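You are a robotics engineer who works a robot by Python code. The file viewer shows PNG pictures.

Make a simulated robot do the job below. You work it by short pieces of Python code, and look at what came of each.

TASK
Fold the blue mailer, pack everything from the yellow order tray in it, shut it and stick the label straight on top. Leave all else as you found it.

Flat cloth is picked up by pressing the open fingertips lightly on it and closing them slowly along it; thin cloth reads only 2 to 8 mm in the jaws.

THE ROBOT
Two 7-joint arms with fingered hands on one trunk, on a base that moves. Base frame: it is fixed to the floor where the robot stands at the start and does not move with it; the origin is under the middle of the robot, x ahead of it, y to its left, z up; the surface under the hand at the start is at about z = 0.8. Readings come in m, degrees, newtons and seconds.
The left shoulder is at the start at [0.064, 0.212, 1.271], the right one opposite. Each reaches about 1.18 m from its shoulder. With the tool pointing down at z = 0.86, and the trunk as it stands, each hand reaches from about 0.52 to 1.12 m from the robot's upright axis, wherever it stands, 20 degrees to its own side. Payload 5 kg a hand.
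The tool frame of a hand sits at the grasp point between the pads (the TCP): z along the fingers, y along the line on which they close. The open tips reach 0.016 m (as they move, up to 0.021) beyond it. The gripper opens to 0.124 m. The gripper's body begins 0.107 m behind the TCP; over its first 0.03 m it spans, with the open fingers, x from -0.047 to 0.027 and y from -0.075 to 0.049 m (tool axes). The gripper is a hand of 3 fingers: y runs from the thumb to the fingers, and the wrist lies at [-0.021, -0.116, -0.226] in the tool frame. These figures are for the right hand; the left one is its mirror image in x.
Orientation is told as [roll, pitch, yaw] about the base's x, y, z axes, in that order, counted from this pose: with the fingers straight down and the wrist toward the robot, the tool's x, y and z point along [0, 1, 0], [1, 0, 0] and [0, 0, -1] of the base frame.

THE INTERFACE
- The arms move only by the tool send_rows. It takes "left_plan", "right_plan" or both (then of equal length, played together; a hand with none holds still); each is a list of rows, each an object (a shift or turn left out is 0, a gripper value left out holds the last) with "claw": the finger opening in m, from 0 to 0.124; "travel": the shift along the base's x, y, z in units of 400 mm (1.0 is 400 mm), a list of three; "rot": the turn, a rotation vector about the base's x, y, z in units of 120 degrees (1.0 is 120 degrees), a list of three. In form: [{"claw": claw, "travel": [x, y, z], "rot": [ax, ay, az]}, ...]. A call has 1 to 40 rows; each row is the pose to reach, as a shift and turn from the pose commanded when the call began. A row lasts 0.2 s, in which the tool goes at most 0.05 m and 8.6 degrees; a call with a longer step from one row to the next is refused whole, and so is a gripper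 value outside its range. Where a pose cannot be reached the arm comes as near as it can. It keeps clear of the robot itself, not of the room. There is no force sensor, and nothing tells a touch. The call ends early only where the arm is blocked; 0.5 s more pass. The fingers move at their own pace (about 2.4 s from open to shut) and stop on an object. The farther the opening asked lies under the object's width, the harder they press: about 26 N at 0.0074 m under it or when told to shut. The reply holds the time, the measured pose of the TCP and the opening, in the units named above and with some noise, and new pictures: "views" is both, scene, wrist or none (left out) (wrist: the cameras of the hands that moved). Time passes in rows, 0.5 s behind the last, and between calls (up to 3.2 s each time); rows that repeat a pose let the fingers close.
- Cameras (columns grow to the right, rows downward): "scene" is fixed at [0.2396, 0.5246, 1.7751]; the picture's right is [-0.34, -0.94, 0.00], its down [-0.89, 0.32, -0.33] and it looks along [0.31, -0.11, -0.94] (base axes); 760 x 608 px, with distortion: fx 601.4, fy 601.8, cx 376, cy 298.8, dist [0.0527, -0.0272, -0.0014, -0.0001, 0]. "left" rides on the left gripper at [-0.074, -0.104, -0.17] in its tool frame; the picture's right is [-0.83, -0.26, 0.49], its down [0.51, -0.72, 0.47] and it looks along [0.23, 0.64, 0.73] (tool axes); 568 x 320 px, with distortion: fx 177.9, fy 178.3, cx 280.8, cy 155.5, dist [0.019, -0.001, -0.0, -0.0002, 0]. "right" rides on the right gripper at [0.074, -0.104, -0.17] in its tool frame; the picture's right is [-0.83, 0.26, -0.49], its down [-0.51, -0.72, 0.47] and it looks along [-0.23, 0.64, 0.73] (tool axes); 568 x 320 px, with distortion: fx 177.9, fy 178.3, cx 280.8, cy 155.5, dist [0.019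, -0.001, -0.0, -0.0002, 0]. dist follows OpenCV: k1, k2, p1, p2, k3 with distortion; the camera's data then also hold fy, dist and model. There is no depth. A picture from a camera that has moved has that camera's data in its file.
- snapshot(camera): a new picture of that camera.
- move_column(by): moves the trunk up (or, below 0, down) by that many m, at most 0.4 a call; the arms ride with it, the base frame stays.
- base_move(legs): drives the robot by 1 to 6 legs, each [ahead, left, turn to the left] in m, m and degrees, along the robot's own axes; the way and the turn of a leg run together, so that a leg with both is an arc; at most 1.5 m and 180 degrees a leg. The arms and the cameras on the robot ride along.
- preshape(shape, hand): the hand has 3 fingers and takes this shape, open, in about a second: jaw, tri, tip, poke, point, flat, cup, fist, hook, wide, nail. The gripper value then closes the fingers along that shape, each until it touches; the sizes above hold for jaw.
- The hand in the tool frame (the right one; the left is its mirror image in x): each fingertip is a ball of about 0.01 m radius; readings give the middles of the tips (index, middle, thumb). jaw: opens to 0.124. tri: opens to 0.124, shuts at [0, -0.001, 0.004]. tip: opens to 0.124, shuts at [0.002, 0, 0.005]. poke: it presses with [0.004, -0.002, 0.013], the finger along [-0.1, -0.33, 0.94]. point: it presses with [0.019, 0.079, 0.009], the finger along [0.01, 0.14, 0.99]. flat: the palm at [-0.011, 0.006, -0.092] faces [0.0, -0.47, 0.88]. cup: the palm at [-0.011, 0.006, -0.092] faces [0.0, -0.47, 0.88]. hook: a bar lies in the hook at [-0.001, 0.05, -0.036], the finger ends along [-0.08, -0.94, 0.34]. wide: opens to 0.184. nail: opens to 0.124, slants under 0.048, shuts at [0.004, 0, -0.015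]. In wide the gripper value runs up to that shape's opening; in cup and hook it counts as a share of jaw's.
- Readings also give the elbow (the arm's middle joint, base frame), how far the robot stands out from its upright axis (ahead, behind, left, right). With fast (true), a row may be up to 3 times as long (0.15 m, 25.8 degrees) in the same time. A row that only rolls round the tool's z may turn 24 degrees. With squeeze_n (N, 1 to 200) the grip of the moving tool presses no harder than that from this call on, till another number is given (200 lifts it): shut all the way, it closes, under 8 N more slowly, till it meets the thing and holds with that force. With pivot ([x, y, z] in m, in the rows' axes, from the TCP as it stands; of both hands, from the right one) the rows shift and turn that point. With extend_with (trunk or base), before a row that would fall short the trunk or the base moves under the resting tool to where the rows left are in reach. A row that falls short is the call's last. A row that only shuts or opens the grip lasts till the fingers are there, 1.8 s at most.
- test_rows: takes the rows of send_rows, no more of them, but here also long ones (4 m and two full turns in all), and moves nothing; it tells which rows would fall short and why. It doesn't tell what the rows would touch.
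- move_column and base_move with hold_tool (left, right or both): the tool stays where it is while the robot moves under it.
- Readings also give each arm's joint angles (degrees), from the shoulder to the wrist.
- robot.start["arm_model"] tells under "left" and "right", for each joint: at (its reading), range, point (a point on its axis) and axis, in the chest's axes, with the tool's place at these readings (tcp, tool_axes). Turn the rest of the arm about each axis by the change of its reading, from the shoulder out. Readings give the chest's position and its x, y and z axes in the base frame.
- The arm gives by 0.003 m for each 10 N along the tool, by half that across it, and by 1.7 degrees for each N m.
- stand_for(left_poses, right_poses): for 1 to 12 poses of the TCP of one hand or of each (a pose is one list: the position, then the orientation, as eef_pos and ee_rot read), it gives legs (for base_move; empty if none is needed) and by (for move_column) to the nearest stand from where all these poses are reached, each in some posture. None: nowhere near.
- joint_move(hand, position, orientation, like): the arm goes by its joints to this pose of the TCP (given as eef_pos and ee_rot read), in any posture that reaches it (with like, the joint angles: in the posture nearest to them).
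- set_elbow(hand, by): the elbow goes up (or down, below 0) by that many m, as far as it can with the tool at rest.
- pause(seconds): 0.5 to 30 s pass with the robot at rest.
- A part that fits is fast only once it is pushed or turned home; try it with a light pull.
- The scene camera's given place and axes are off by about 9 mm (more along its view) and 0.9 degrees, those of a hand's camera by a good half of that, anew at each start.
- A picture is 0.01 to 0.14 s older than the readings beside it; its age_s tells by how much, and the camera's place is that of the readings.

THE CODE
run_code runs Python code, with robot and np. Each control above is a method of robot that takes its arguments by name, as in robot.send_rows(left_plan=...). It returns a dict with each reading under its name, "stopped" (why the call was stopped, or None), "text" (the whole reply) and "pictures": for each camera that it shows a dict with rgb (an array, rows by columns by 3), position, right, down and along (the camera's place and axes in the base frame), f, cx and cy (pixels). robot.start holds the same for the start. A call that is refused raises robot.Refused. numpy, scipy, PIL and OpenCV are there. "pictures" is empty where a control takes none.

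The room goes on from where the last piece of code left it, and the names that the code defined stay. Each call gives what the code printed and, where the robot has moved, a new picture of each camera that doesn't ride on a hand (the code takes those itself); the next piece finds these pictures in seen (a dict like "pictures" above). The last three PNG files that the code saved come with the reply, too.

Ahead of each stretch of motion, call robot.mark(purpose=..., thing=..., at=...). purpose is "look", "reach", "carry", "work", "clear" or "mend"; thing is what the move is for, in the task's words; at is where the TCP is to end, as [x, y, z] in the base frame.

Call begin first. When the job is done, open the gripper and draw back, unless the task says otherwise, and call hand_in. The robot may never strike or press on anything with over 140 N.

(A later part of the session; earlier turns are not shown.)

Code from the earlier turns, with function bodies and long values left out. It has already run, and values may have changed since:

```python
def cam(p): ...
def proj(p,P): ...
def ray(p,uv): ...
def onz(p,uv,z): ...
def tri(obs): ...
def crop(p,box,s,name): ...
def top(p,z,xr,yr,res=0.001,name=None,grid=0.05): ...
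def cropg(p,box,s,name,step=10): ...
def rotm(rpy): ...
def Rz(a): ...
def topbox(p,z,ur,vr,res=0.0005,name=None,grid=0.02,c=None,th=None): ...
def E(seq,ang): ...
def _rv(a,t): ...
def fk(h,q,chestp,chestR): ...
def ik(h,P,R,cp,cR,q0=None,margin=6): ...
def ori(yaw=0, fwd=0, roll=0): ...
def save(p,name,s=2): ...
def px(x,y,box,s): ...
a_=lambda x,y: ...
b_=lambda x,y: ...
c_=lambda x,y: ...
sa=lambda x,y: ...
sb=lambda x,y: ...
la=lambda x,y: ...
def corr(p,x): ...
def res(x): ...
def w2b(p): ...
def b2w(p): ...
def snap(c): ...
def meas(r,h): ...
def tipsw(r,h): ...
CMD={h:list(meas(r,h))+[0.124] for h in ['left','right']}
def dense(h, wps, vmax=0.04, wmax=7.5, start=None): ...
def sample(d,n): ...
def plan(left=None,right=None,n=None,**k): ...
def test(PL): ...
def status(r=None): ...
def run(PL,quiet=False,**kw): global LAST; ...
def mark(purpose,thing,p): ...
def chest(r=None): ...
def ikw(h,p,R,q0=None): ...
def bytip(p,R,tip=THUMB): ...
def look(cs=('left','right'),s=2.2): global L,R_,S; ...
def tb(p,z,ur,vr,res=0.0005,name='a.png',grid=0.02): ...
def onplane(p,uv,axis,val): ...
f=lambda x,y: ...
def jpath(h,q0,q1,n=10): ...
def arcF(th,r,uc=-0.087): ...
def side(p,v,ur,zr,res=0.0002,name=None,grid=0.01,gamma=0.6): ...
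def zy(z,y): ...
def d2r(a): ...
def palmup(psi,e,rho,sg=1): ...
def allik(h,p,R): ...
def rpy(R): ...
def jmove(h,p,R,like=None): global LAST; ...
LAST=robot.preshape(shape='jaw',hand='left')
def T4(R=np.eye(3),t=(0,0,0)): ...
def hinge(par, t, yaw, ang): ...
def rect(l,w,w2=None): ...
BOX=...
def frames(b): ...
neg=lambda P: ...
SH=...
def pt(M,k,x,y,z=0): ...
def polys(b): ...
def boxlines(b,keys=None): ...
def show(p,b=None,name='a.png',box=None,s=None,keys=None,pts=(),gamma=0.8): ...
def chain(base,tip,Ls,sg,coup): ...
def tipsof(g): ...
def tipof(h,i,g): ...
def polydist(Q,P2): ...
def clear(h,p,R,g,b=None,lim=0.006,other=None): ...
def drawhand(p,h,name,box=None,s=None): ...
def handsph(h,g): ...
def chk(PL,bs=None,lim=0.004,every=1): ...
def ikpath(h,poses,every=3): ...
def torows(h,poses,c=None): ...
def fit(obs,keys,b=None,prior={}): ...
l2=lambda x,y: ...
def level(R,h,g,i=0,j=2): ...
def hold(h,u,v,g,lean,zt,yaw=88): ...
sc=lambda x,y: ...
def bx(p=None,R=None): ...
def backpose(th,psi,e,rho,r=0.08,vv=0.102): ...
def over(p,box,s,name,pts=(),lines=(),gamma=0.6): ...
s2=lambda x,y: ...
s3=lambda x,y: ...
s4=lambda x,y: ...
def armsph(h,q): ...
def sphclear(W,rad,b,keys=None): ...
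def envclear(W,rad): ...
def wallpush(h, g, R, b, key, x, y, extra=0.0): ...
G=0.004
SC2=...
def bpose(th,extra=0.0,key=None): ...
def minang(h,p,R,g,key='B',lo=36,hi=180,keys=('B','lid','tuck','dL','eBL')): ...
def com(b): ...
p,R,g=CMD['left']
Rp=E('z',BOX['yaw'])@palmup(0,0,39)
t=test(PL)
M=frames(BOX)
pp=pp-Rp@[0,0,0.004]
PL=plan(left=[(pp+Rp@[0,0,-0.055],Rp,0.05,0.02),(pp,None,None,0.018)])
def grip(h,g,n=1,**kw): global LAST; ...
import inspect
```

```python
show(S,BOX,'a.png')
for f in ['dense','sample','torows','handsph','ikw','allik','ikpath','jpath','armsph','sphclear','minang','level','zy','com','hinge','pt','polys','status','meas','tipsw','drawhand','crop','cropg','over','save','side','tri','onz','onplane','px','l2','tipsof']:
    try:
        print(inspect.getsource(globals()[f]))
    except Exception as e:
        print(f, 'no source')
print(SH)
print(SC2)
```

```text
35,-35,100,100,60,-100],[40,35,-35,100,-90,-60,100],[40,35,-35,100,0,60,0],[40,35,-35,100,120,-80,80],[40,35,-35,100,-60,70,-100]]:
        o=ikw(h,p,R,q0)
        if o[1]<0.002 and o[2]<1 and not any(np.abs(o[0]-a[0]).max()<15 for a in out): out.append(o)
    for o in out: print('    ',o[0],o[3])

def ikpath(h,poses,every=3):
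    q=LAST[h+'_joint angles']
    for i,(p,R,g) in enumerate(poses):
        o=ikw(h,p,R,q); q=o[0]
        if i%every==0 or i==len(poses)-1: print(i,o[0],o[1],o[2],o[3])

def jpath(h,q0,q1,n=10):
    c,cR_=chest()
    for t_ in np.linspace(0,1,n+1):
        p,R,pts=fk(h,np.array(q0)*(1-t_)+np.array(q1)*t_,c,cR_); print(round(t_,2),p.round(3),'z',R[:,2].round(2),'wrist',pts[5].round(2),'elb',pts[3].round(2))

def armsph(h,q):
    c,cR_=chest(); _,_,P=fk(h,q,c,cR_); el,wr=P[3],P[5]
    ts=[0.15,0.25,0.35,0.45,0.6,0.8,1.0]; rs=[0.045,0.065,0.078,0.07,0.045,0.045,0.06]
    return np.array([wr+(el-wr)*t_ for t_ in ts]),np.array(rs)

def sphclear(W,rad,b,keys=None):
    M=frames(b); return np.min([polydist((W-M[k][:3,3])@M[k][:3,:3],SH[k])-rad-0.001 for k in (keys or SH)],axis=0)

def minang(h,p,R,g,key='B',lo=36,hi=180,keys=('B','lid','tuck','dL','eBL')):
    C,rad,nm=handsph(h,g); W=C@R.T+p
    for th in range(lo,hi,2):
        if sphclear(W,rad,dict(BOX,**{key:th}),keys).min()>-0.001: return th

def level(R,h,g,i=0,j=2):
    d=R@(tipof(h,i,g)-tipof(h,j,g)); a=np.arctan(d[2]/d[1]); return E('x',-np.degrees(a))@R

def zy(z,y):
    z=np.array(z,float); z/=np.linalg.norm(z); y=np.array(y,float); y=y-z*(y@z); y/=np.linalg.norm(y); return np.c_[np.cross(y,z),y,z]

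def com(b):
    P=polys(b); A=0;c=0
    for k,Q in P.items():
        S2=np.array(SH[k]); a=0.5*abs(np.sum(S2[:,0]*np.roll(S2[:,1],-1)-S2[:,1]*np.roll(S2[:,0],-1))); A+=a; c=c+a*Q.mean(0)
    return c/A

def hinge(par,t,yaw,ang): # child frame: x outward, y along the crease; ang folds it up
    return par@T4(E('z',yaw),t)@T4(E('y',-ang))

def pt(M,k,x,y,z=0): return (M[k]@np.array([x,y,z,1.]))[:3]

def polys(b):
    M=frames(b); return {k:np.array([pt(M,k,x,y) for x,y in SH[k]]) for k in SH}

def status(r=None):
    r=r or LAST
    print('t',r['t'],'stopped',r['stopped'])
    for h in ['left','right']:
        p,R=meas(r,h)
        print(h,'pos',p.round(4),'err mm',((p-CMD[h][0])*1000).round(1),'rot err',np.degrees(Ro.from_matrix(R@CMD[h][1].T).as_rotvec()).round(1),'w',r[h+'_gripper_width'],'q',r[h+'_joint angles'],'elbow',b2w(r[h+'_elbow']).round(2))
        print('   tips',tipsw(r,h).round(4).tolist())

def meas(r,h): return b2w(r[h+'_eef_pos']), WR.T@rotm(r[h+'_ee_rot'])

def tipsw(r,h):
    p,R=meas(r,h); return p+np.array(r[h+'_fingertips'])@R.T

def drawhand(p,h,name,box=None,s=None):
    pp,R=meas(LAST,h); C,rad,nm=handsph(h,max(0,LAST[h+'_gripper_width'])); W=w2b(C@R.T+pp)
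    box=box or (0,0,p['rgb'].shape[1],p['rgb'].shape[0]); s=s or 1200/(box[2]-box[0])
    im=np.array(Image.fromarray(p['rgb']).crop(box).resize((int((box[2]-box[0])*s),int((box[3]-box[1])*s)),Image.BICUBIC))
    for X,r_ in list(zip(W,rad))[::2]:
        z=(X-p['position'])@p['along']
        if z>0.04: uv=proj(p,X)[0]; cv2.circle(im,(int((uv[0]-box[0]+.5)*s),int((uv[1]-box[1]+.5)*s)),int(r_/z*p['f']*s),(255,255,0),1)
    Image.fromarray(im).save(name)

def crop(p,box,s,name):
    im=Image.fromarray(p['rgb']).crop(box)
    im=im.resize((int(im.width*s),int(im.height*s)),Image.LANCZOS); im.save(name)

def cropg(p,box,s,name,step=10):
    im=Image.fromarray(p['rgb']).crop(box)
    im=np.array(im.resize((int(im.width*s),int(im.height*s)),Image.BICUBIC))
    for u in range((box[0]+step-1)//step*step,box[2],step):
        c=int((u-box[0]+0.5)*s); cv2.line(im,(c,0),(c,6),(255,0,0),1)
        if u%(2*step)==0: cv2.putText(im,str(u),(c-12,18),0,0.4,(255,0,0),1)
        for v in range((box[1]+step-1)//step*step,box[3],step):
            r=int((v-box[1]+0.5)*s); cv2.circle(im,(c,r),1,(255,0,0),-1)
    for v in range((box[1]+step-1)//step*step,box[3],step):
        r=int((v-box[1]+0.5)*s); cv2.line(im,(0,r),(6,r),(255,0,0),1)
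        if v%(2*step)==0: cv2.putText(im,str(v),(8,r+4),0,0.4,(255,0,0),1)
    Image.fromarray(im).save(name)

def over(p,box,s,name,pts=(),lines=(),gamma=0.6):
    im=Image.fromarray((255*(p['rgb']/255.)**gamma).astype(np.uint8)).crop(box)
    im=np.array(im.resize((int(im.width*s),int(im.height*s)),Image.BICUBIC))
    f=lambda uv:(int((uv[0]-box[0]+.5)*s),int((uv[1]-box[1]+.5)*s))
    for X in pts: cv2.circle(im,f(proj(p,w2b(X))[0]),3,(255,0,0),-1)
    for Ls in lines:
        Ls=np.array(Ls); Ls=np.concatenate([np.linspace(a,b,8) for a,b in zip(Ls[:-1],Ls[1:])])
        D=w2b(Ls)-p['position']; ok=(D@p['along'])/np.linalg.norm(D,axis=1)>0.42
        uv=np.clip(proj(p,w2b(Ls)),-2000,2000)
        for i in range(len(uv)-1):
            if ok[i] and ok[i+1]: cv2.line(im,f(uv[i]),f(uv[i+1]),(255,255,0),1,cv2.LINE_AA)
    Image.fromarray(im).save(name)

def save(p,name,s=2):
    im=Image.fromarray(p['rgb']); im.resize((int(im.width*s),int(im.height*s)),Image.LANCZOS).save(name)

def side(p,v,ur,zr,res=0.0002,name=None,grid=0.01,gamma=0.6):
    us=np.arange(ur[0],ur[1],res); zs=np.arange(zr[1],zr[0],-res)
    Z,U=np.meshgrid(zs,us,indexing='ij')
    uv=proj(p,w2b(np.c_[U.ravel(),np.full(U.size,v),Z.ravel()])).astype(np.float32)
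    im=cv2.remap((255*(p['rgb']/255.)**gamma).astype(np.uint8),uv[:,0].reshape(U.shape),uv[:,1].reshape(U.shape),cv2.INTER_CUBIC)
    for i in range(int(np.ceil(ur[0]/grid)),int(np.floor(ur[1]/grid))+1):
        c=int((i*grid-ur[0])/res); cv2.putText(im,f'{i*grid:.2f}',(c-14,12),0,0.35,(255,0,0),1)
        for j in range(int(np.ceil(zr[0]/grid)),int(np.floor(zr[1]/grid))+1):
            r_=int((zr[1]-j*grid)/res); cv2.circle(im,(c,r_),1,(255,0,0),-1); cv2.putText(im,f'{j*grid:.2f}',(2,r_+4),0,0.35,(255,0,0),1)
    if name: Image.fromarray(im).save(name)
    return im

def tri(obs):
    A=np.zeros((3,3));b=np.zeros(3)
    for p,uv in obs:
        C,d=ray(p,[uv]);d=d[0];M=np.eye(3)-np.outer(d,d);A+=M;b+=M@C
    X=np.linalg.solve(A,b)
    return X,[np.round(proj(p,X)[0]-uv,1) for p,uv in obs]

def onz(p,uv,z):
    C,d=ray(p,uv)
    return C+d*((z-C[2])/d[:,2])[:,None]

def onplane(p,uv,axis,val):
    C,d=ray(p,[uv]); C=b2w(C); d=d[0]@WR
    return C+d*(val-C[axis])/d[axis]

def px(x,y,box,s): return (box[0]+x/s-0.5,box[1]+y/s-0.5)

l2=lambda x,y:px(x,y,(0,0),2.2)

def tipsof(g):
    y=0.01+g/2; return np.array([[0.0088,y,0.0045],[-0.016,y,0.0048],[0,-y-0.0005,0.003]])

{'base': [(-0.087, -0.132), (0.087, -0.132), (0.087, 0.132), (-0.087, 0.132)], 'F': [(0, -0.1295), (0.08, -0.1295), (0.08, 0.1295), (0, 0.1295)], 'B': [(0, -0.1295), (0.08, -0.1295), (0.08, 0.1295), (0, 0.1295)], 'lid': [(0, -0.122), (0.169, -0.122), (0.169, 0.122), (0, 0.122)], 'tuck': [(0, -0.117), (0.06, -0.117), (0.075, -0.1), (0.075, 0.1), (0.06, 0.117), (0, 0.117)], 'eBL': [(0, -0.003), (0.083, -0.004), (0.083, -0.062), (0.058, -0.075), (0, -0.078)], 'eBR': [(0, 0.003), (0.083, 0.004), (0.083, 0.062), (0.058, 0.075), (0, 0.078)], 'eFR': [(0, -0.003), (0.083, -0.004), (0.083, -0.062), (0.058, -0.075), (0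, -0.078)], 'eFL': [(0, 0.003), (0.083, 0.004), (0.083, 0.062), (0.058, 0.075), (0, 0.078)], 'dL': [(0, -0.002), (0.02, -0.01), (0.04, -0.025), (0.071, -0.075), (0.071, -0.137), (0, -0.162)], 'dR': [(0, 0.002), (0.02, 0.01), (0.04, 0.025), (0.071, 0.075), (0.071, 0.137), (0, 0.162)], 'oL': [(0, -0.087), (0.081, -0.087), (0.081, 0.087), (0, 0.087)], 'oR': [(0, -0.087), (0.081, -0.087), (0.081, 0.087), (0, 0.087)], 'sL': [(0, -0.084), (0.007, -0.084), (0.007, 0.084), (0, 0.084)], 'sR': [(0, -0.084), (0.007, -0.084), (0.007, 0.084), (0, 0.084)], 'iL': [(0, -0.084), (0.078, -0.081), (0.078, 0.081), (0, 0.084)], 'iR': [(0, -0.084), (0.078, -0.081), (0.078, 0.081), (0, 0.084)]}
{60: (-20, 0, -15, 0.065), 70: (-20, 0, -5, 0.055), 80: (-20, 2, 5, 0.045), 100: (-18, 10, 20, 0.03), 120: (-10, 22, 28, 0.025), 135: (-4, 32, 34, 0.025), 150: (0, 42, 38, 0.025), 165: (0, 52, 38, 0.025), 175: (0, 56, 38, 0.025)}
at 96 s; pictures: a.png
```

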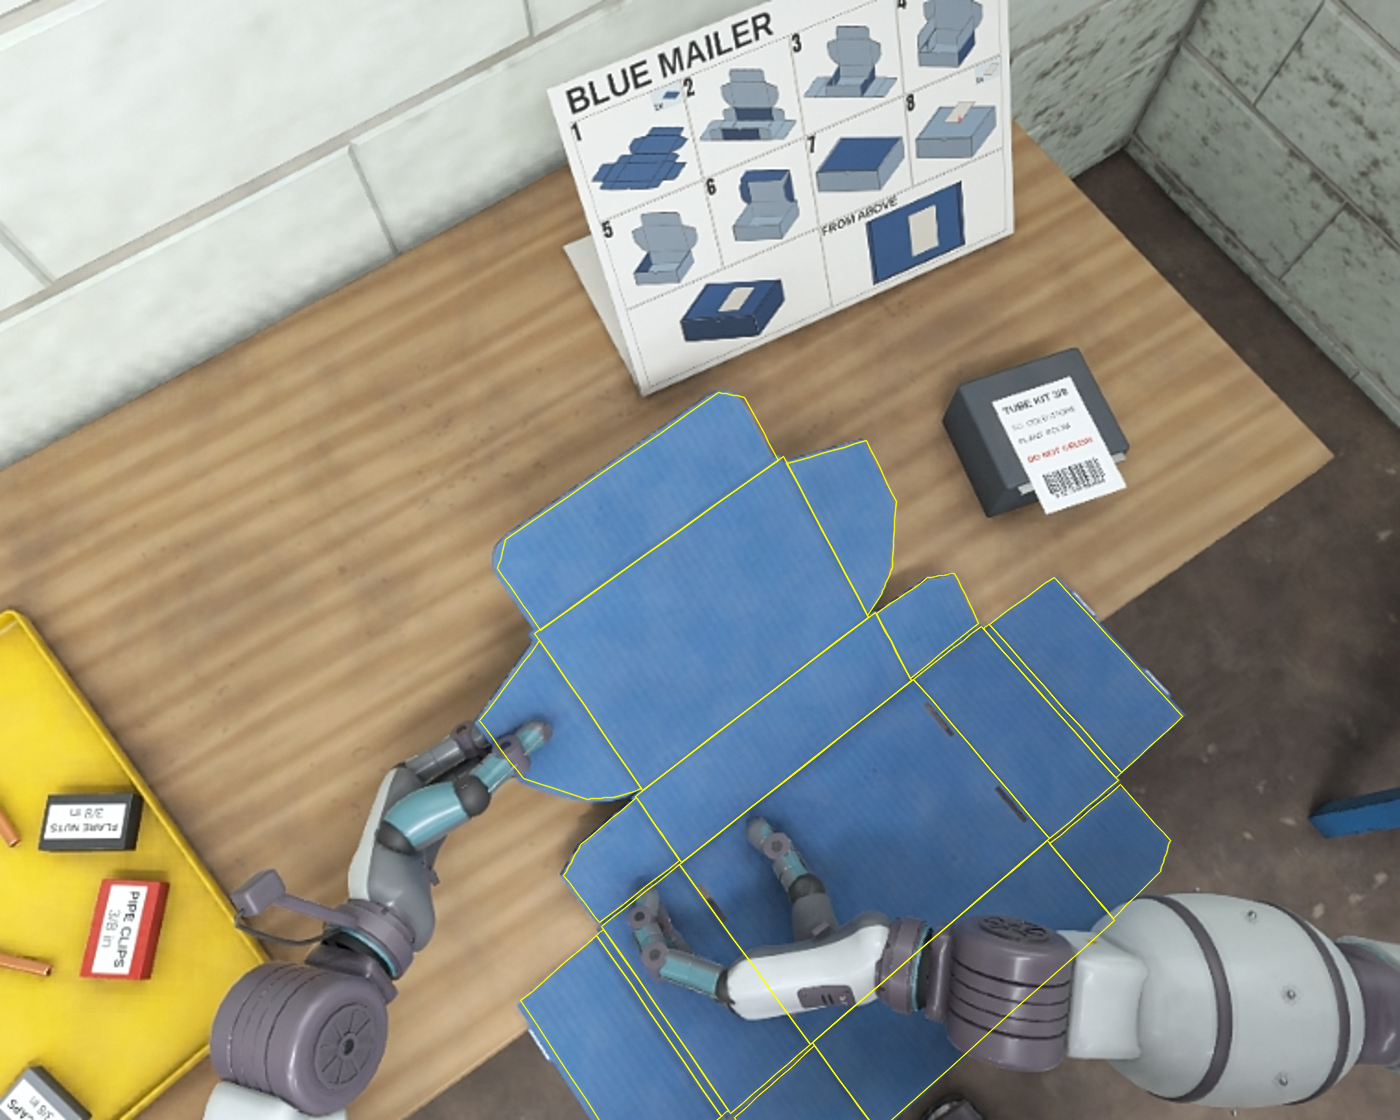

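```python
def rigid(p,R,b0,b1):
    M0=frames(b0)['base']; M1=frames(b1)['base']; D=M1@np.linalg.inv(M0)
    return (D@np.r_[p,1])[:3], D[:3,:3]@R
B0=dict(BOX); Bm=dict(BOX,u=BOX['u']+0.035,v=BOX['v']+0.045,yaw=2.3); B1=dict(BOX,u=-0.11,v=-0.01,yaw=0)
pL,RL,_=CMD['left']
pm,Rm=rigid(pL,RL,B0,Bm); p1,R1=rigid(pL,RL,B0,B1)
pr,Rr,gr=CMD['right']
pH2,RH2=hold('right',-0.135,-0.01,0.124,45,0.03)
print(p1,pH2)
PLa=plan(right=[(pr+[0,0,0.018],Rr,gr,0.012)])
PLb=plan(left=[(pm,Rm,0,0.014),(p1,R1,0,0.016)],right=[(pH2,RH2,0.124,0.02)])
print(len(PLa['right']),len(PLb['left']))
test(PLb)
```

```text
[0.120772   0.158      0.11742427] [-0.13453611 -0.01005168  0.03576777]
2 13
every row is in reach
left fingertips at the last pose, as now bent (base frame): [[0.574, 0.73, 0.915], [0.557, 0.727, 0.901], [0.557, 0.728, 0.924]]
right fingertips at the last pose, as now bent (base frame): [[0.342, 0.561, 0.83], [0.356, 0.564, 0.846], [0.371, 0.457, 0.832]]
at 96 s; pictures: scene
```

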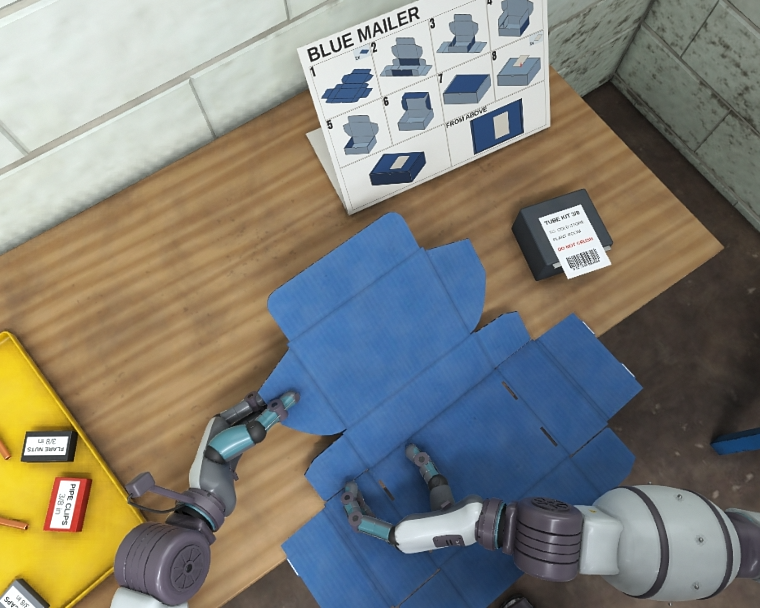

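```python
mark('mend','blue mailer',p1)
PL={'right':PLa['right']+plan(right=[(pr+[0,0,0.018],Rr,gr,1)],n=1)['right'][:0], 'left':[tuple(CMD['left'])]*2}
dR=dense('right',[(pH2,RH2,0.124,0.02)],start=list(PLa['right'][-1]))
PL['right']=PL['right']+sample(dR,13); PL['left']=PL['left']+PLb['left']
r=run(PL)
BOX=dict(B1)
look(); show(S,BOX,'a.png')
```

```text
["left joints allow a turn about the tool's z of: [120.0, -90.0]", "right joints allow a turn about the tool's z of: [50.0, -240.0]"]
t 99.8 stopped None
left pos [0.1198 0.1577 0.1169] err mm [-1.  -0.3 -0.5] rot err [ 0.   0.1 -0.1] w 0.0003 q [64.6, 42.3, -40.6, 76.4, 107.4, -53.4, 69.6] elbow [-0.4   0.49  0.21]
   tips [[0.1317, 0.1532, 0.1162], [0.1132, 0.1536, 0.1008], [0.1143, 0.1553, 0.1232]]
right pos [-0.1342 -0.0093  0.0361] err mm [0.3 0.8 0.3] rot err [ 0.2 -0.1  0.1] w 0.1175 q [37.7, 31.9, -41.7, 127.4, 25.9, -54.3, -46.3] elbow [-0.54 -0.47  0.07]
   tips [[-0.1357, 0.0623, 0.0303], [-0.1183, 0.0613, 0.0476], [-0.1348, -0.0814, 0.0314]]
at 100 s; pictures: scene, v_left.png, v_right.png, a.png
```

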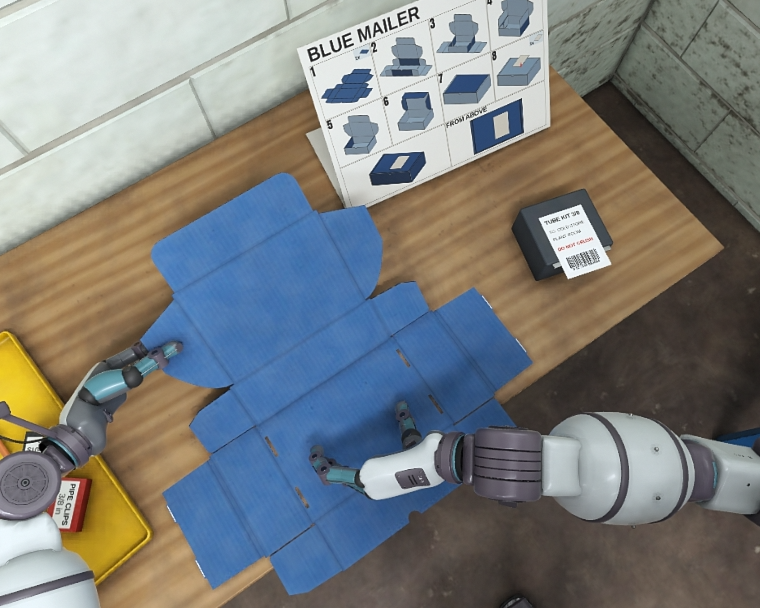

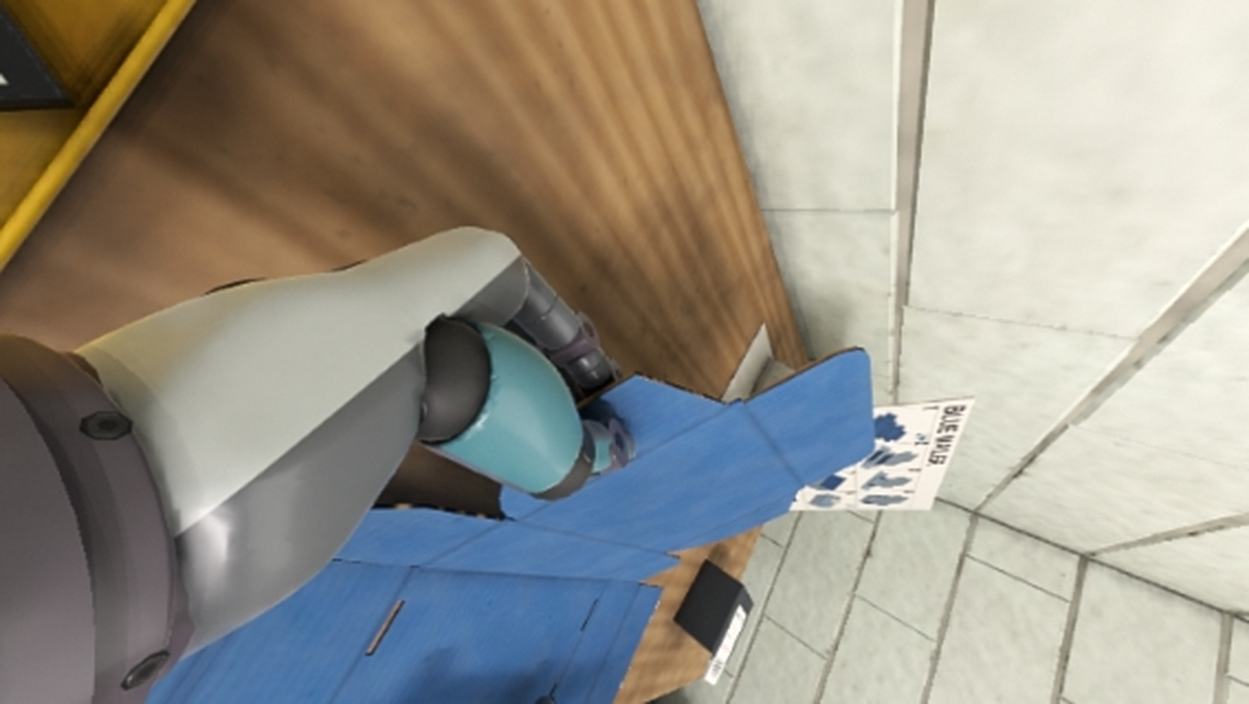

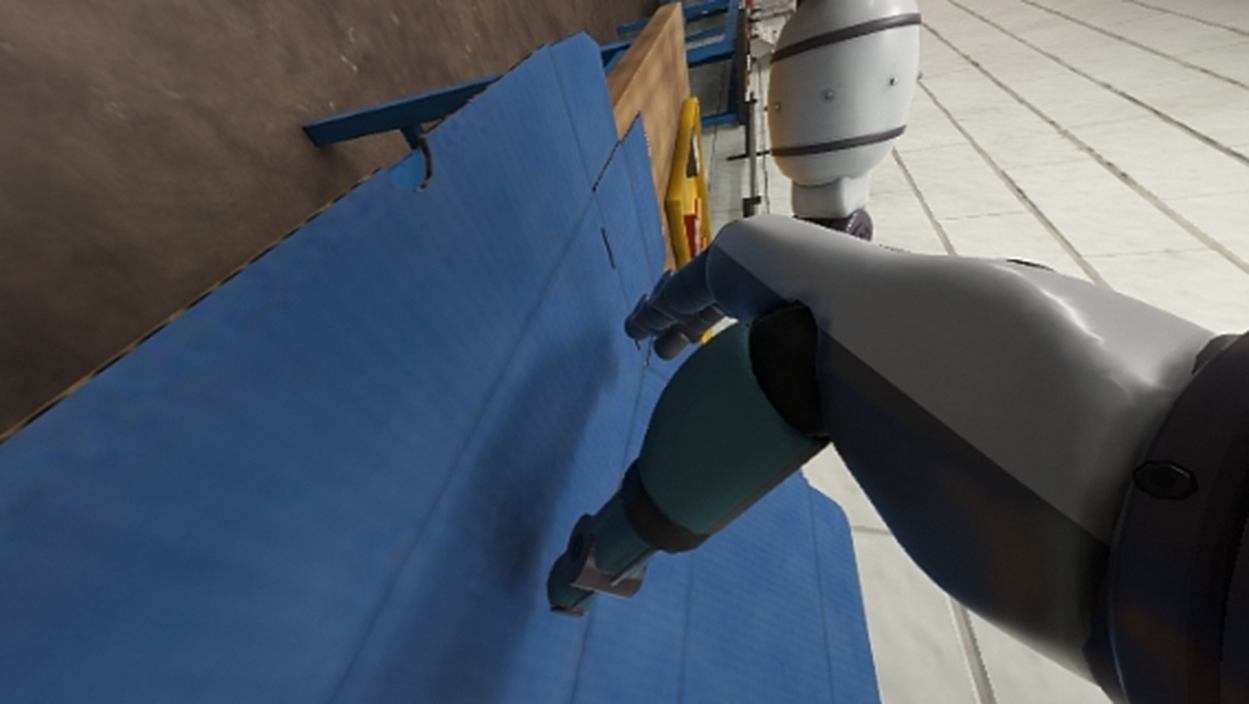

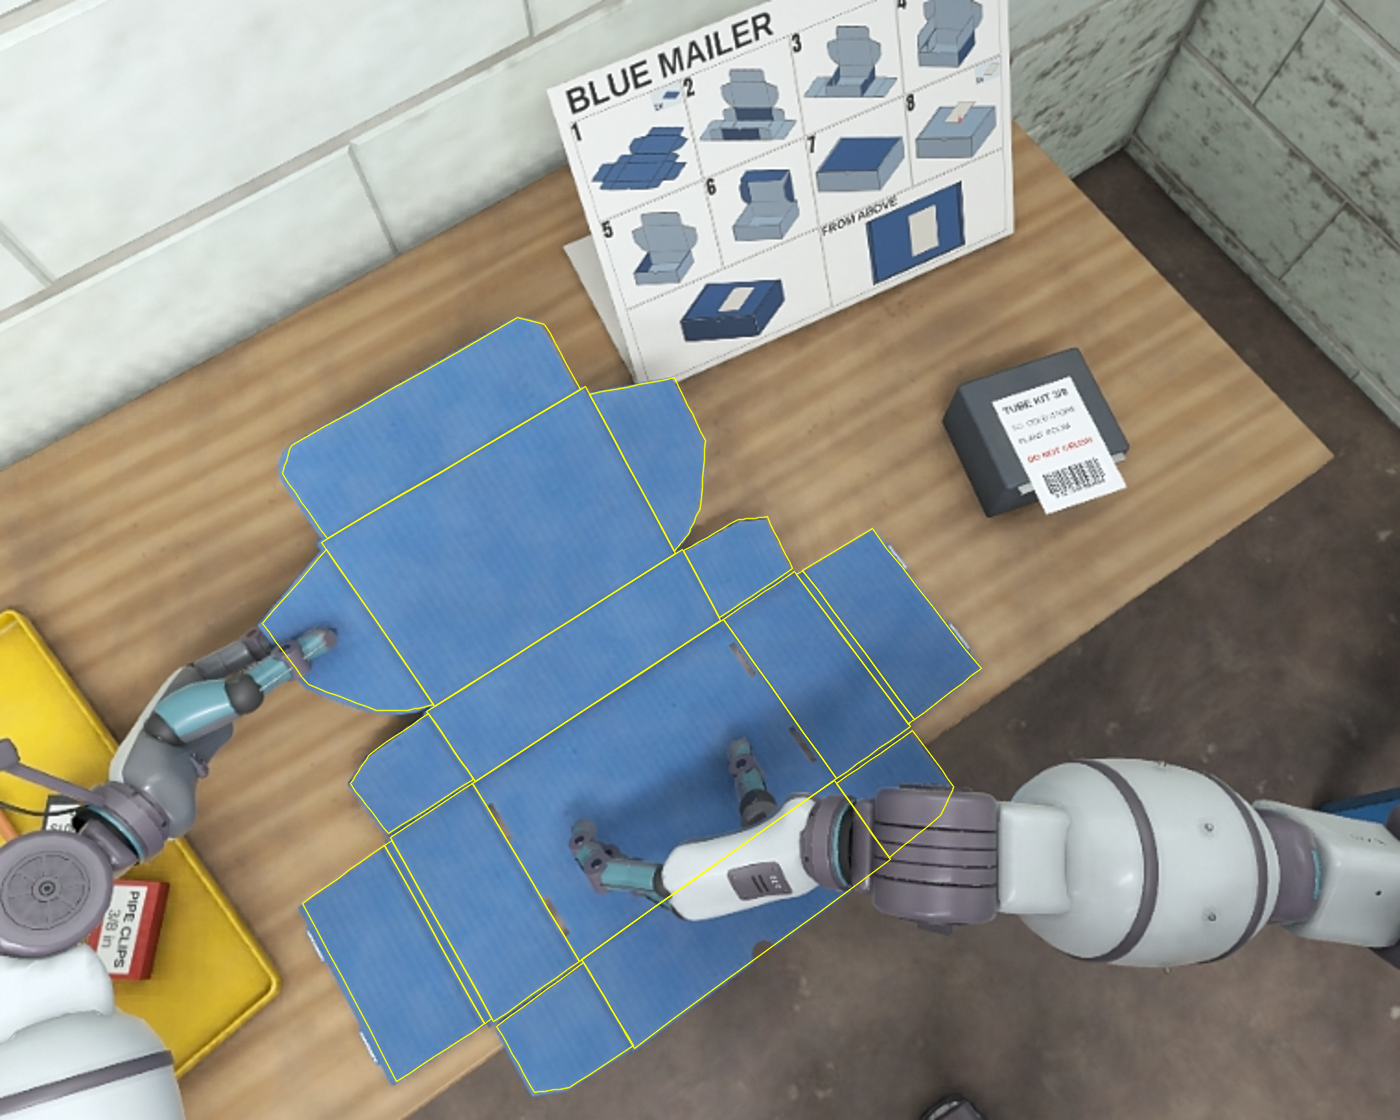

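```python
def minang2(h,p,R,g,keys,key='B',lo=30,hi=180,b=None):
    C,rad,nm=handsph(h,g); W=C@R.T+p; b=BOX if b is None else b
    last=lo
    for th in range(lo,hi,1):
        if sphclear(W,rad,dict(b,**{key:th}),keys).min()<-0.001: last=th+1
    return last
def bp(th,a,y,r=0.07,extra=0.0):
    R=E('z',BOX['yaw'])@palmup(*a); return wallpush('left',G,R,dict(BOX,B=th),'B',r,y,extra),R
SC3={60:(-20,0,-15),80:(-20,2,5),100:(-22,8,15),120:(-22,15,25),135:(-20,22,30),150:(-15,30,35),160:(-12,36,36),172:(-8,44,36)}
q=LAST['left_joint angles']
for th,a in SC3.items():
    for y in [0.03]:
        p,R=bp(th,a,y); o=ikw('left',p,R,q); q=o[0]
        C,rad,nm=handsph('left',G); W=C@R.T+p; A,ra=armsph('left',q)
        print(th,p.round(3),'wall',minang2('left',p,R,G,('B',)),'lid',minang2('left',p,R,G,('lid','tuck')),'flap',minang2('left',p,R,G,('dL','eBL')),'env',envclear(W,rad).min().round(3),'arm',sphclear(A,ra,dict(BOX,B=th)).min().round(3),envclear(A,ra).min().round(3),o[0],o[1],o[3])
```

```text
60 [0.041 0.018 0.064] wall 59 lid 55 flap 61 env 0.01 arm 0.024 0.103 [ 84.  29. -67.  59. 118. -88.  98.] 0.0 [-0.28  0.39  0.26]
80 [0.016 0.019 0.081] wall 79 lid 74 flap 78 env 0.023 arm 0.038 0.095 [ 76.  36. -59.  76. 110. -77.  92.] 0.0 [-0.33  0.44  0.24]
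100 [-0.011  0.018  0.088] wall 99 lid 94 flap 90 env 0.032 arm 0.035 0.111 [ 75.  40. -60.  86. 104. -71.  90.] 0.0 [-0.35  0.47  0.24]
120 [-0.039  0.016  0.085] wall 119 lid 114 flap 103 env 0.034 arm 0.056 0.128 [ 74.  44. -60.  95.  96. -64.  90.] 0.0 [-0.37  0.5   0.25]
135 [-0.057  0.015  0.077] wall 134 lid 129 flap 112 env 0.032 arm 0.076 0.13 [ 73.  47. -62. 102.  86. -60.  94.] 0.0 [-0.38  0.51  0.25]
150 [-0.073  0.013  0.065] wall 150 lid 144 flap 122 env 0.027 arm 0.098 0.134 [ 69.  48. -60. 110.  70. -60. 102.] 0.0 [-0.4   0.52  0.24]
160 [-0.081  0.012  0.054] wall 160 lid 154 flap 126 env 0.02 arm 0.118 0.137 [ 66.  47. -58. 114.  59. -64. 107.] 0.0 [-0.41  0.51  0.22]
172 [-0.088  0.009  0.04 ] wall 172 lid 166 flap 131 env 0.009 arm 0.141 0.143 [ 65.  45. -59. 117.  47. -71. 111.] 0.0 [-0.41  0.5   0.21]
at 100 s; pictures: none, as the robot has not moved
```

```python
print([ (j['range']) for j in robot.start['arm_model']['left']['joints']] if 'joints' in robot.start['arm_model']['left'] else robot.start['arm_model']['left'])
pL,RL,_=CMD['left']
w=[(pL,RL,0.012),(pL+[0,0.046,0],RL,0.014,0.016),
   (np.array([0.165,0.20,0.085]),palmup(-4,0,15),G,0.03),
   (np.array([0.16,0.12,0.068]),palmup(-10,0,-8),G,0.04),
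   (np.array([0.115,0.05,0.06]),palmup(-16,0,-15),G,0.03),
   (*bp(60,SC3[60],0.03),G,0.02),(*bp(80,SC3[80],0.03),G,0.015)]
PL=plan(left=w)
q=LAST['left_joint angles']
for i,(p,R,g) in enumerate(PL['left']):
    o=ikw('left',p,R,q); q=o[0]
    C,rad,nm=handsph('left',g); W=C@R.T+p; A,ra=armsph('left',q)
    print(i,p.round(3),round(g,3),'clr',{k:round(sphclear(W,rad,BOX,(k,)).min()*1000) for k in ['B','lid','tuck','dL','eBL']},'env',envclear(W,rad).min().round(3),'arm',sphclear(A,ra,BOX).min().round(3),envclear(A,ra).min().round(3),o[0],o[1])
```

```text
{'at': [-22.92, 38.47, 54.45, 143.32, 60.92, -75.33, 7.03], 'range': [[-66.0, 170.0], [-23.0, 147.0], [-147.0, 147.0], [2.0, 144.0], [-164.0, 164.0], [-115.0, 115.0], [-172.0, 172.0]], 'point': [[0.02, 0.1279, 0.0], [0.02, 0.2117, 0.0], [-0.0238, 0.301, -0.1035], [-0.0995, 0.5322, -0.3364], [0.0114, 0.5472, -0.243], [0.2163, 0.5116, -0.0263], [0.2645, 0.5116, -0.0526]], 'axis': [[0.0, -1.0, 0.0], [0.9211, 0.0, -0.3894], [0.3049, -0.6222, 0.7211], [0.6085, -0.4552, -0.65], [-0.6822, 0.1184, -0.7215], [-0.0586, -0.9925, -0.1075], [-0.8778, 0.0, 0.479]], 'slides': [False, False, False, False, False, False, False], 'tcp': [0.4148, 0.4903, -0.1839], 'tool_axes': [[0.0, 1.0, 0.0], [0.9108, 0.0, 0.4128], [0.4128, 0.0, -0.9108]]}
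0 [0.121 0.158 0.117] 0.01 clr {'B': 85, 'lid': 33, 'tuck': 63, 'dL': 3, 'eBL': 83} env 0.056 arm 0.136 0.06 [ 58.  35. -24.  76.  94. -63.  72.] 0.0
1 [0.121 0.171 0.117] 0.013 clr {'B': 91, 'lid': 46, 'tuck': 72, 'dL': 4, 'eBL': 84} env 0.055 arm 0.14 0.059 [ 58.  35. -23.  75.  95. -64.  71.] 0.0
2 [0.121 0.187 0.117] 0.013 clr {'B': 99, 'lid': 61, 'tuck': 84, 'dL': 4, 'eBL': 85} env 0.047 arm 0.148 0.059 [ 58.  36. -23.  74.  96. -65.  69.] 0.0
3 [0.121 0.203 0.117] 0.014 clr {'B': 109, 'lid': 77, 'tuck': 97, 'dL': 12, 'eBL': 87} env 0.037 arm 0.152 0.059 [ 58.  36. -22.  73.  97. -66.  68.] 0.0
4 [0.133 0.203 0.108] 0.011 clr {'B': 113, 'lid': 75, 'tuck': 96, 'dL': 4, 'eBL': 91} env 0.03 arm 0.163 0.077 [ 64.  36. -28.  68.  99. -69.  71.] 0.0
5 [0.147 0.202 0.098] 0.008 clr {'B': 118, 'lid': 76, 'tuck': 94, 'dL': 11, 'eBL': 98} env 0.024 arm 0.169 0.078 [ 69.  36. -34.  60. 102. -73.  73.] 0.0
6 [0.16  0.2   0.088] 0.005 clr {'B': 124, 'lid': 80, 'tuck': 95, 'dL': 26, 'eBL': 106} env 0.018 arm 0.167 0.086 [ 75.  33. -39.  51. 104. -78.  74.] 0.0
7 [0.164 0.184 0.082] 0.004 clr {'B': 116, 'lid': 70, 'tuck': 85, 'dL': 25, 'eBL': 105} env 0.021 arm 0.17 0.099 [ 80.  31. -45.  45. 106. -82.  77.] 0.0
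8 [0.162 0.159 0.076] 0.004 clr {'B': 103, 'lid': 53, 'tuck': 72, 'dL': 21, 'eBL': 100} env 0.017 arm 0.16 0.098 [ 83.  28. -50.  40. 108. -86.  80.] 0.0
9 [0.161 0.134 0.071] 0.004 clr {'B': 94, 'lid': 43, 'tuck': 61, 'dL': 21, 'eBL': 95} env 0.014 arm 0.141 0.106 [ 87.  24. -54.  32. 109. -91.  82.] 0.0
10 [0.153 0.109 0.067] 0.004 clr {'B': 83, 'lid': 33, 'tuck': 51, 'dL': 21, 'eBL': 84} env 0.012 arm 0.109 0.1 [ 88.  21. -57.  29. 110. -94.  84.] 0.0
11 [0.137 0.084 0.064] 0.004 clr {'B': 67, 'lid': 21, 'tuck': 45, 'dL': 16, 'eBL': 71} env 0.01 arm 0.09 0.104 [ 88.  21. -60.  33. 112. -94.  87.] 0.0
12 [0.121 0.059 0.061] 0.004 clr {'B': 51, 'lid': 11, 'tuck': 42, 'dL': 4, 'eBL': 61} env 0.008 arm 0.072 0.105 [ 88.  21. -63.  36. 114. -95.  90.] 0.0
13 [0.103 0.045 0.061] 0.004 clr {'B': 33, 'lid': 2, 'tuck': 48, 'dL': -12, 'eBL': 49} env 0.007 arm 0.068 0.1 [ 87.  23. -65.  41. 116. -94.  92.] 0.0
14 [0.085 0.037 0.061] 0.004 clr {'B': 15, 'lid': -10, 'tuck': 56, 'dL': -25, 'eBL': 35} env 0.008 arm 0.066 0.1 [ 86.  25. -66.  47. 117. -92.  94.] 0.0
15 [0.067 0.029 0.062] 0.004 clr {'B': -2, 'lid': -19, 'tuck': 50, 'dL': -31, 'eBL': 20} env 0.009 arm 0.071 0.1 [ 85.  27. -66.  52. 117. -90.  96.] 0.0
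16 [0.049 0.022 0.063] 0.004 clr {'B': -11, 'lid': -18, 'tuck': 36, 'dL': -22, 'eBL': 4} env 0.01 arm 0.074 0.097 [ 84.  29. -67.  57. 118. -89.  98.] 0.0
17 [0.036 0.018 0.067] 0.004 clr {'B': -11, 'lid': -10, 'tuck': 27, 'dL': -21, 'eBL': -7} env 0.013 arm 0.08 0.094 [ 82.  31. -66.  63. 116. -86.  97.] 0.0
18 [0.026 0.019 0.074] 0.004 clr {'B': -16, 'lid': -12, 'tuck': 38, 'dL': -19, 'eBL': -14} env 0.018 arm 0.1 0.092 [ 79.  34. -63.  70. 113. -81.  95.] 0.0
19 [0.016 0.019 0.081] 0.004 clr {'B': -17, 'lid': -14, 'tuck': 59, 'dL': -18, 'eBL': -10} env 0.023 arm 0.12 0.095 [ 76.  36. -59.  76. 110. -77.  92.] 0.0
at 100 s; pictures: none, as the robot has not moved
```

```python
pHo,RHo=hold('right',-0.135,-0.01,0.124,45,0.0075)
n=len(PL['left'])
PR=sample(dense('right',[(pHo,RHo,0.124)]),4); PR=PR+[PR[-1]]*(n-4)
PL2={'left':PL['left'],'right':PR}
t=test(PL2)
if 'every row is in reach' in t['text']:
    mark('work','blue mailer back wall',PL2['left'][-1][0])
    r=run(PL2)
    look(); show(S,dict(BOX,B=80),'a.png')
```

```text
every row is in reach
left fingertips at the last pose, as now bent (base frame): [[0.502, 0.566, 0.874], [0.478, 0.57, 0.871], [0.492, 0.569, 0.89]]
right fingertips at the last pose, as now bent (base frame): [[0.336, 0.578, 0.808], [0.354, 0.581, 0.825], [0.371, 0.439, 0.808]]
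["left joints allow a turn about the tool's z of: [170.0, -60.0]", "right joints allow a turn about the tool's z of: [50.0, -230.0]"]
t 106.3 stopped None
left pos [0.0207 0.022  0.0839] err mm [4.7 3.  2.5] rot err [ 0.2 -0.5 -0. ] w 0.0073 q [73.3, 33.9, -52.3, 75.0, 105.1, -80.6, 93.0] elbow [-0.33  0.43  0.22]
   tips [[0.0279, 0.018, 0.0811], [0.0066, 0.0223, 0.0683], [0.0205, 0.0179, 0.0975]]
right pos [-0.1387 -0.009   0.0186] err mm [-4.2  1.1  5.3] rot err [-0.7  0.2 -0.9] w 0.1117 q [36.4, 31.3, -42.2, 126.4, 23.4, -53.9, -45.9] elbow [-0.55 -0.46  0.06]
   tips [[-0.1376, 0.0546, 0.0117], [-0.1216, 0.0615, 0.0289], [-0.1419, -0.0802, 0.0136]]
at 106 s; pictures: scene, v_left.png, v_right.png, a.png
```

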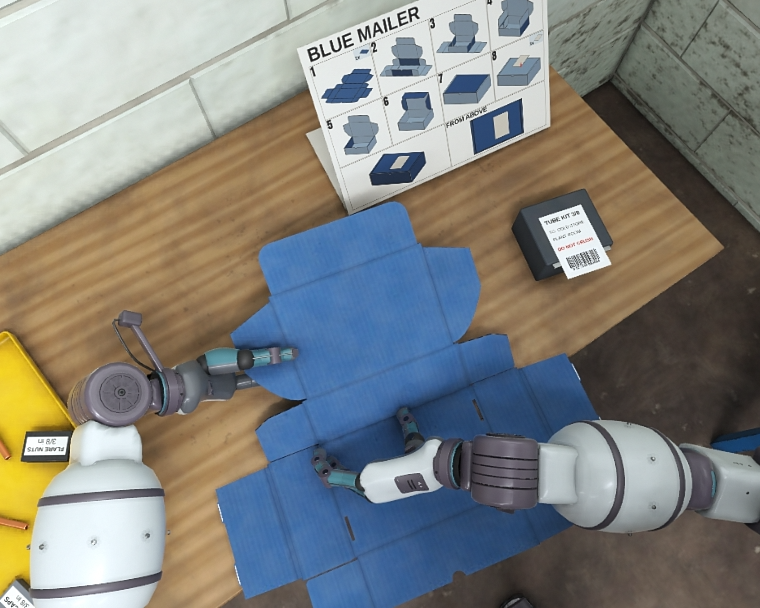

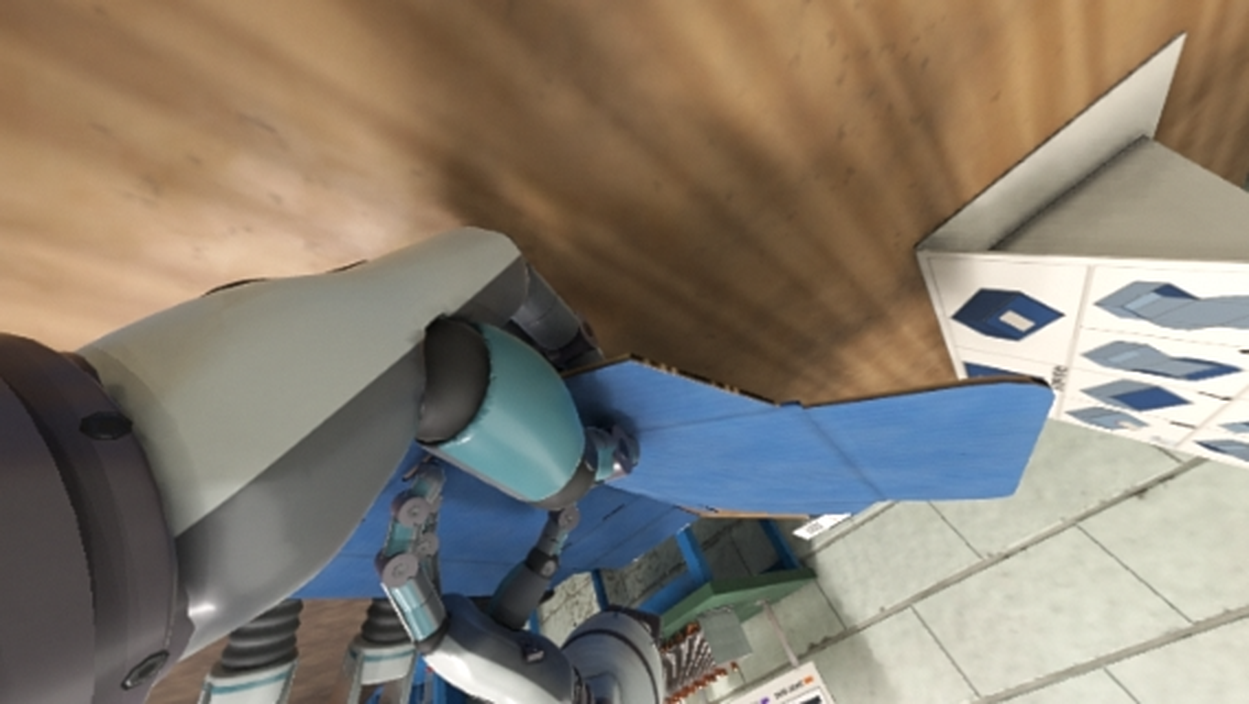

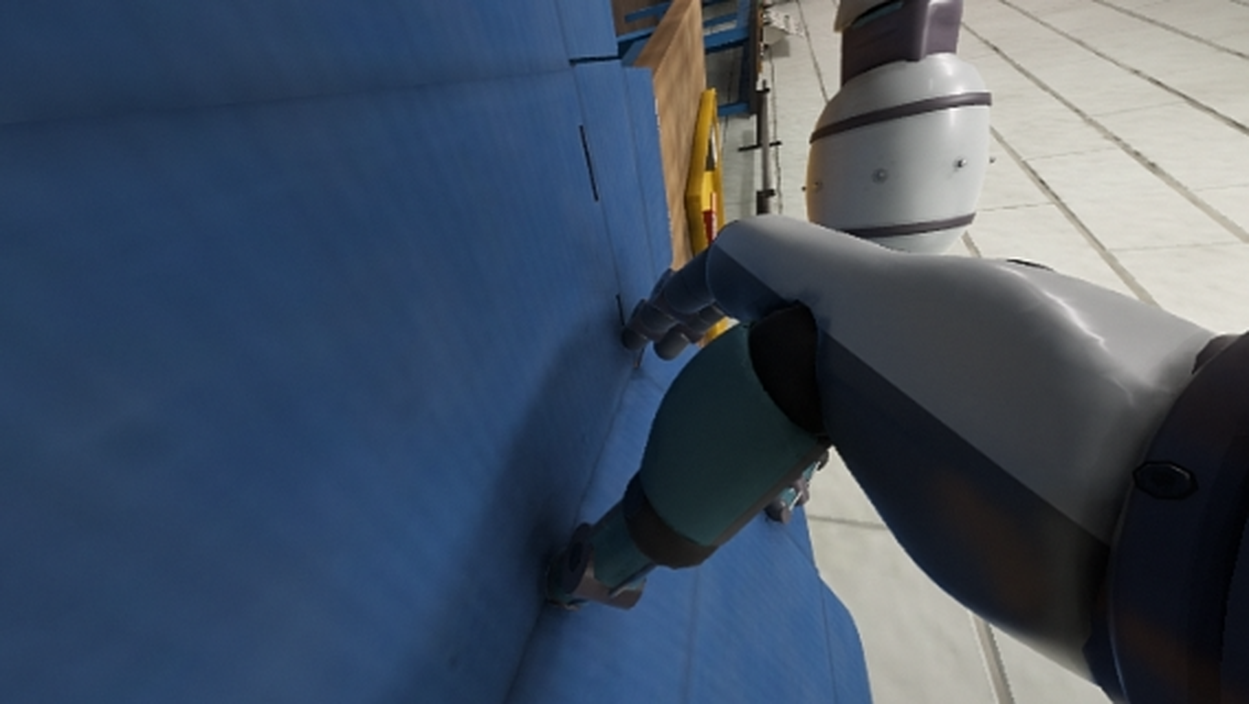

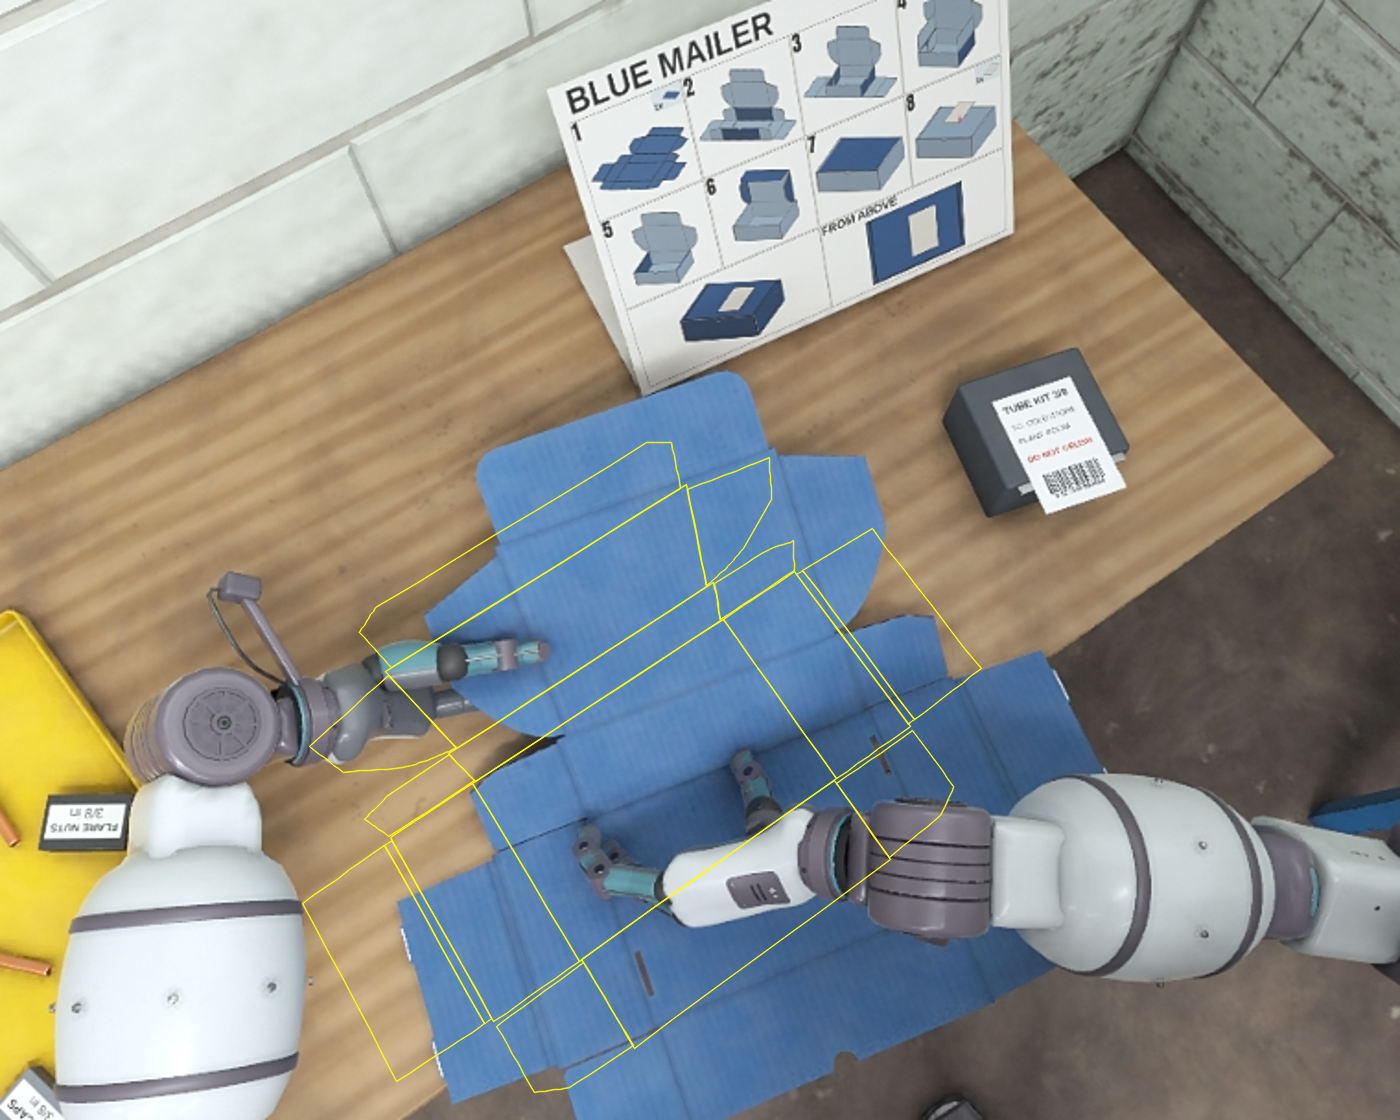

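```python
cropg(S,(200,180,620,608),3.2,'a.png',10)
cropg(S,(200,280,400,460),6,'b.png',10)
print(LAST['left_fingertips'],LAST['right_fingertips'])
```

```text
[[-0.0078, 0.0035, 0.0014], [0.0147, 0.0142, 0.0051], [-0.0024, -0.0136, 0.0033]] [[0.0076, 0.0633, 0.0056], [-0.0155, 0.0715, 0.0047], [0.0018, -0.0714, 0.0014]]
at 106 s; pictures: a.png, b.png
```

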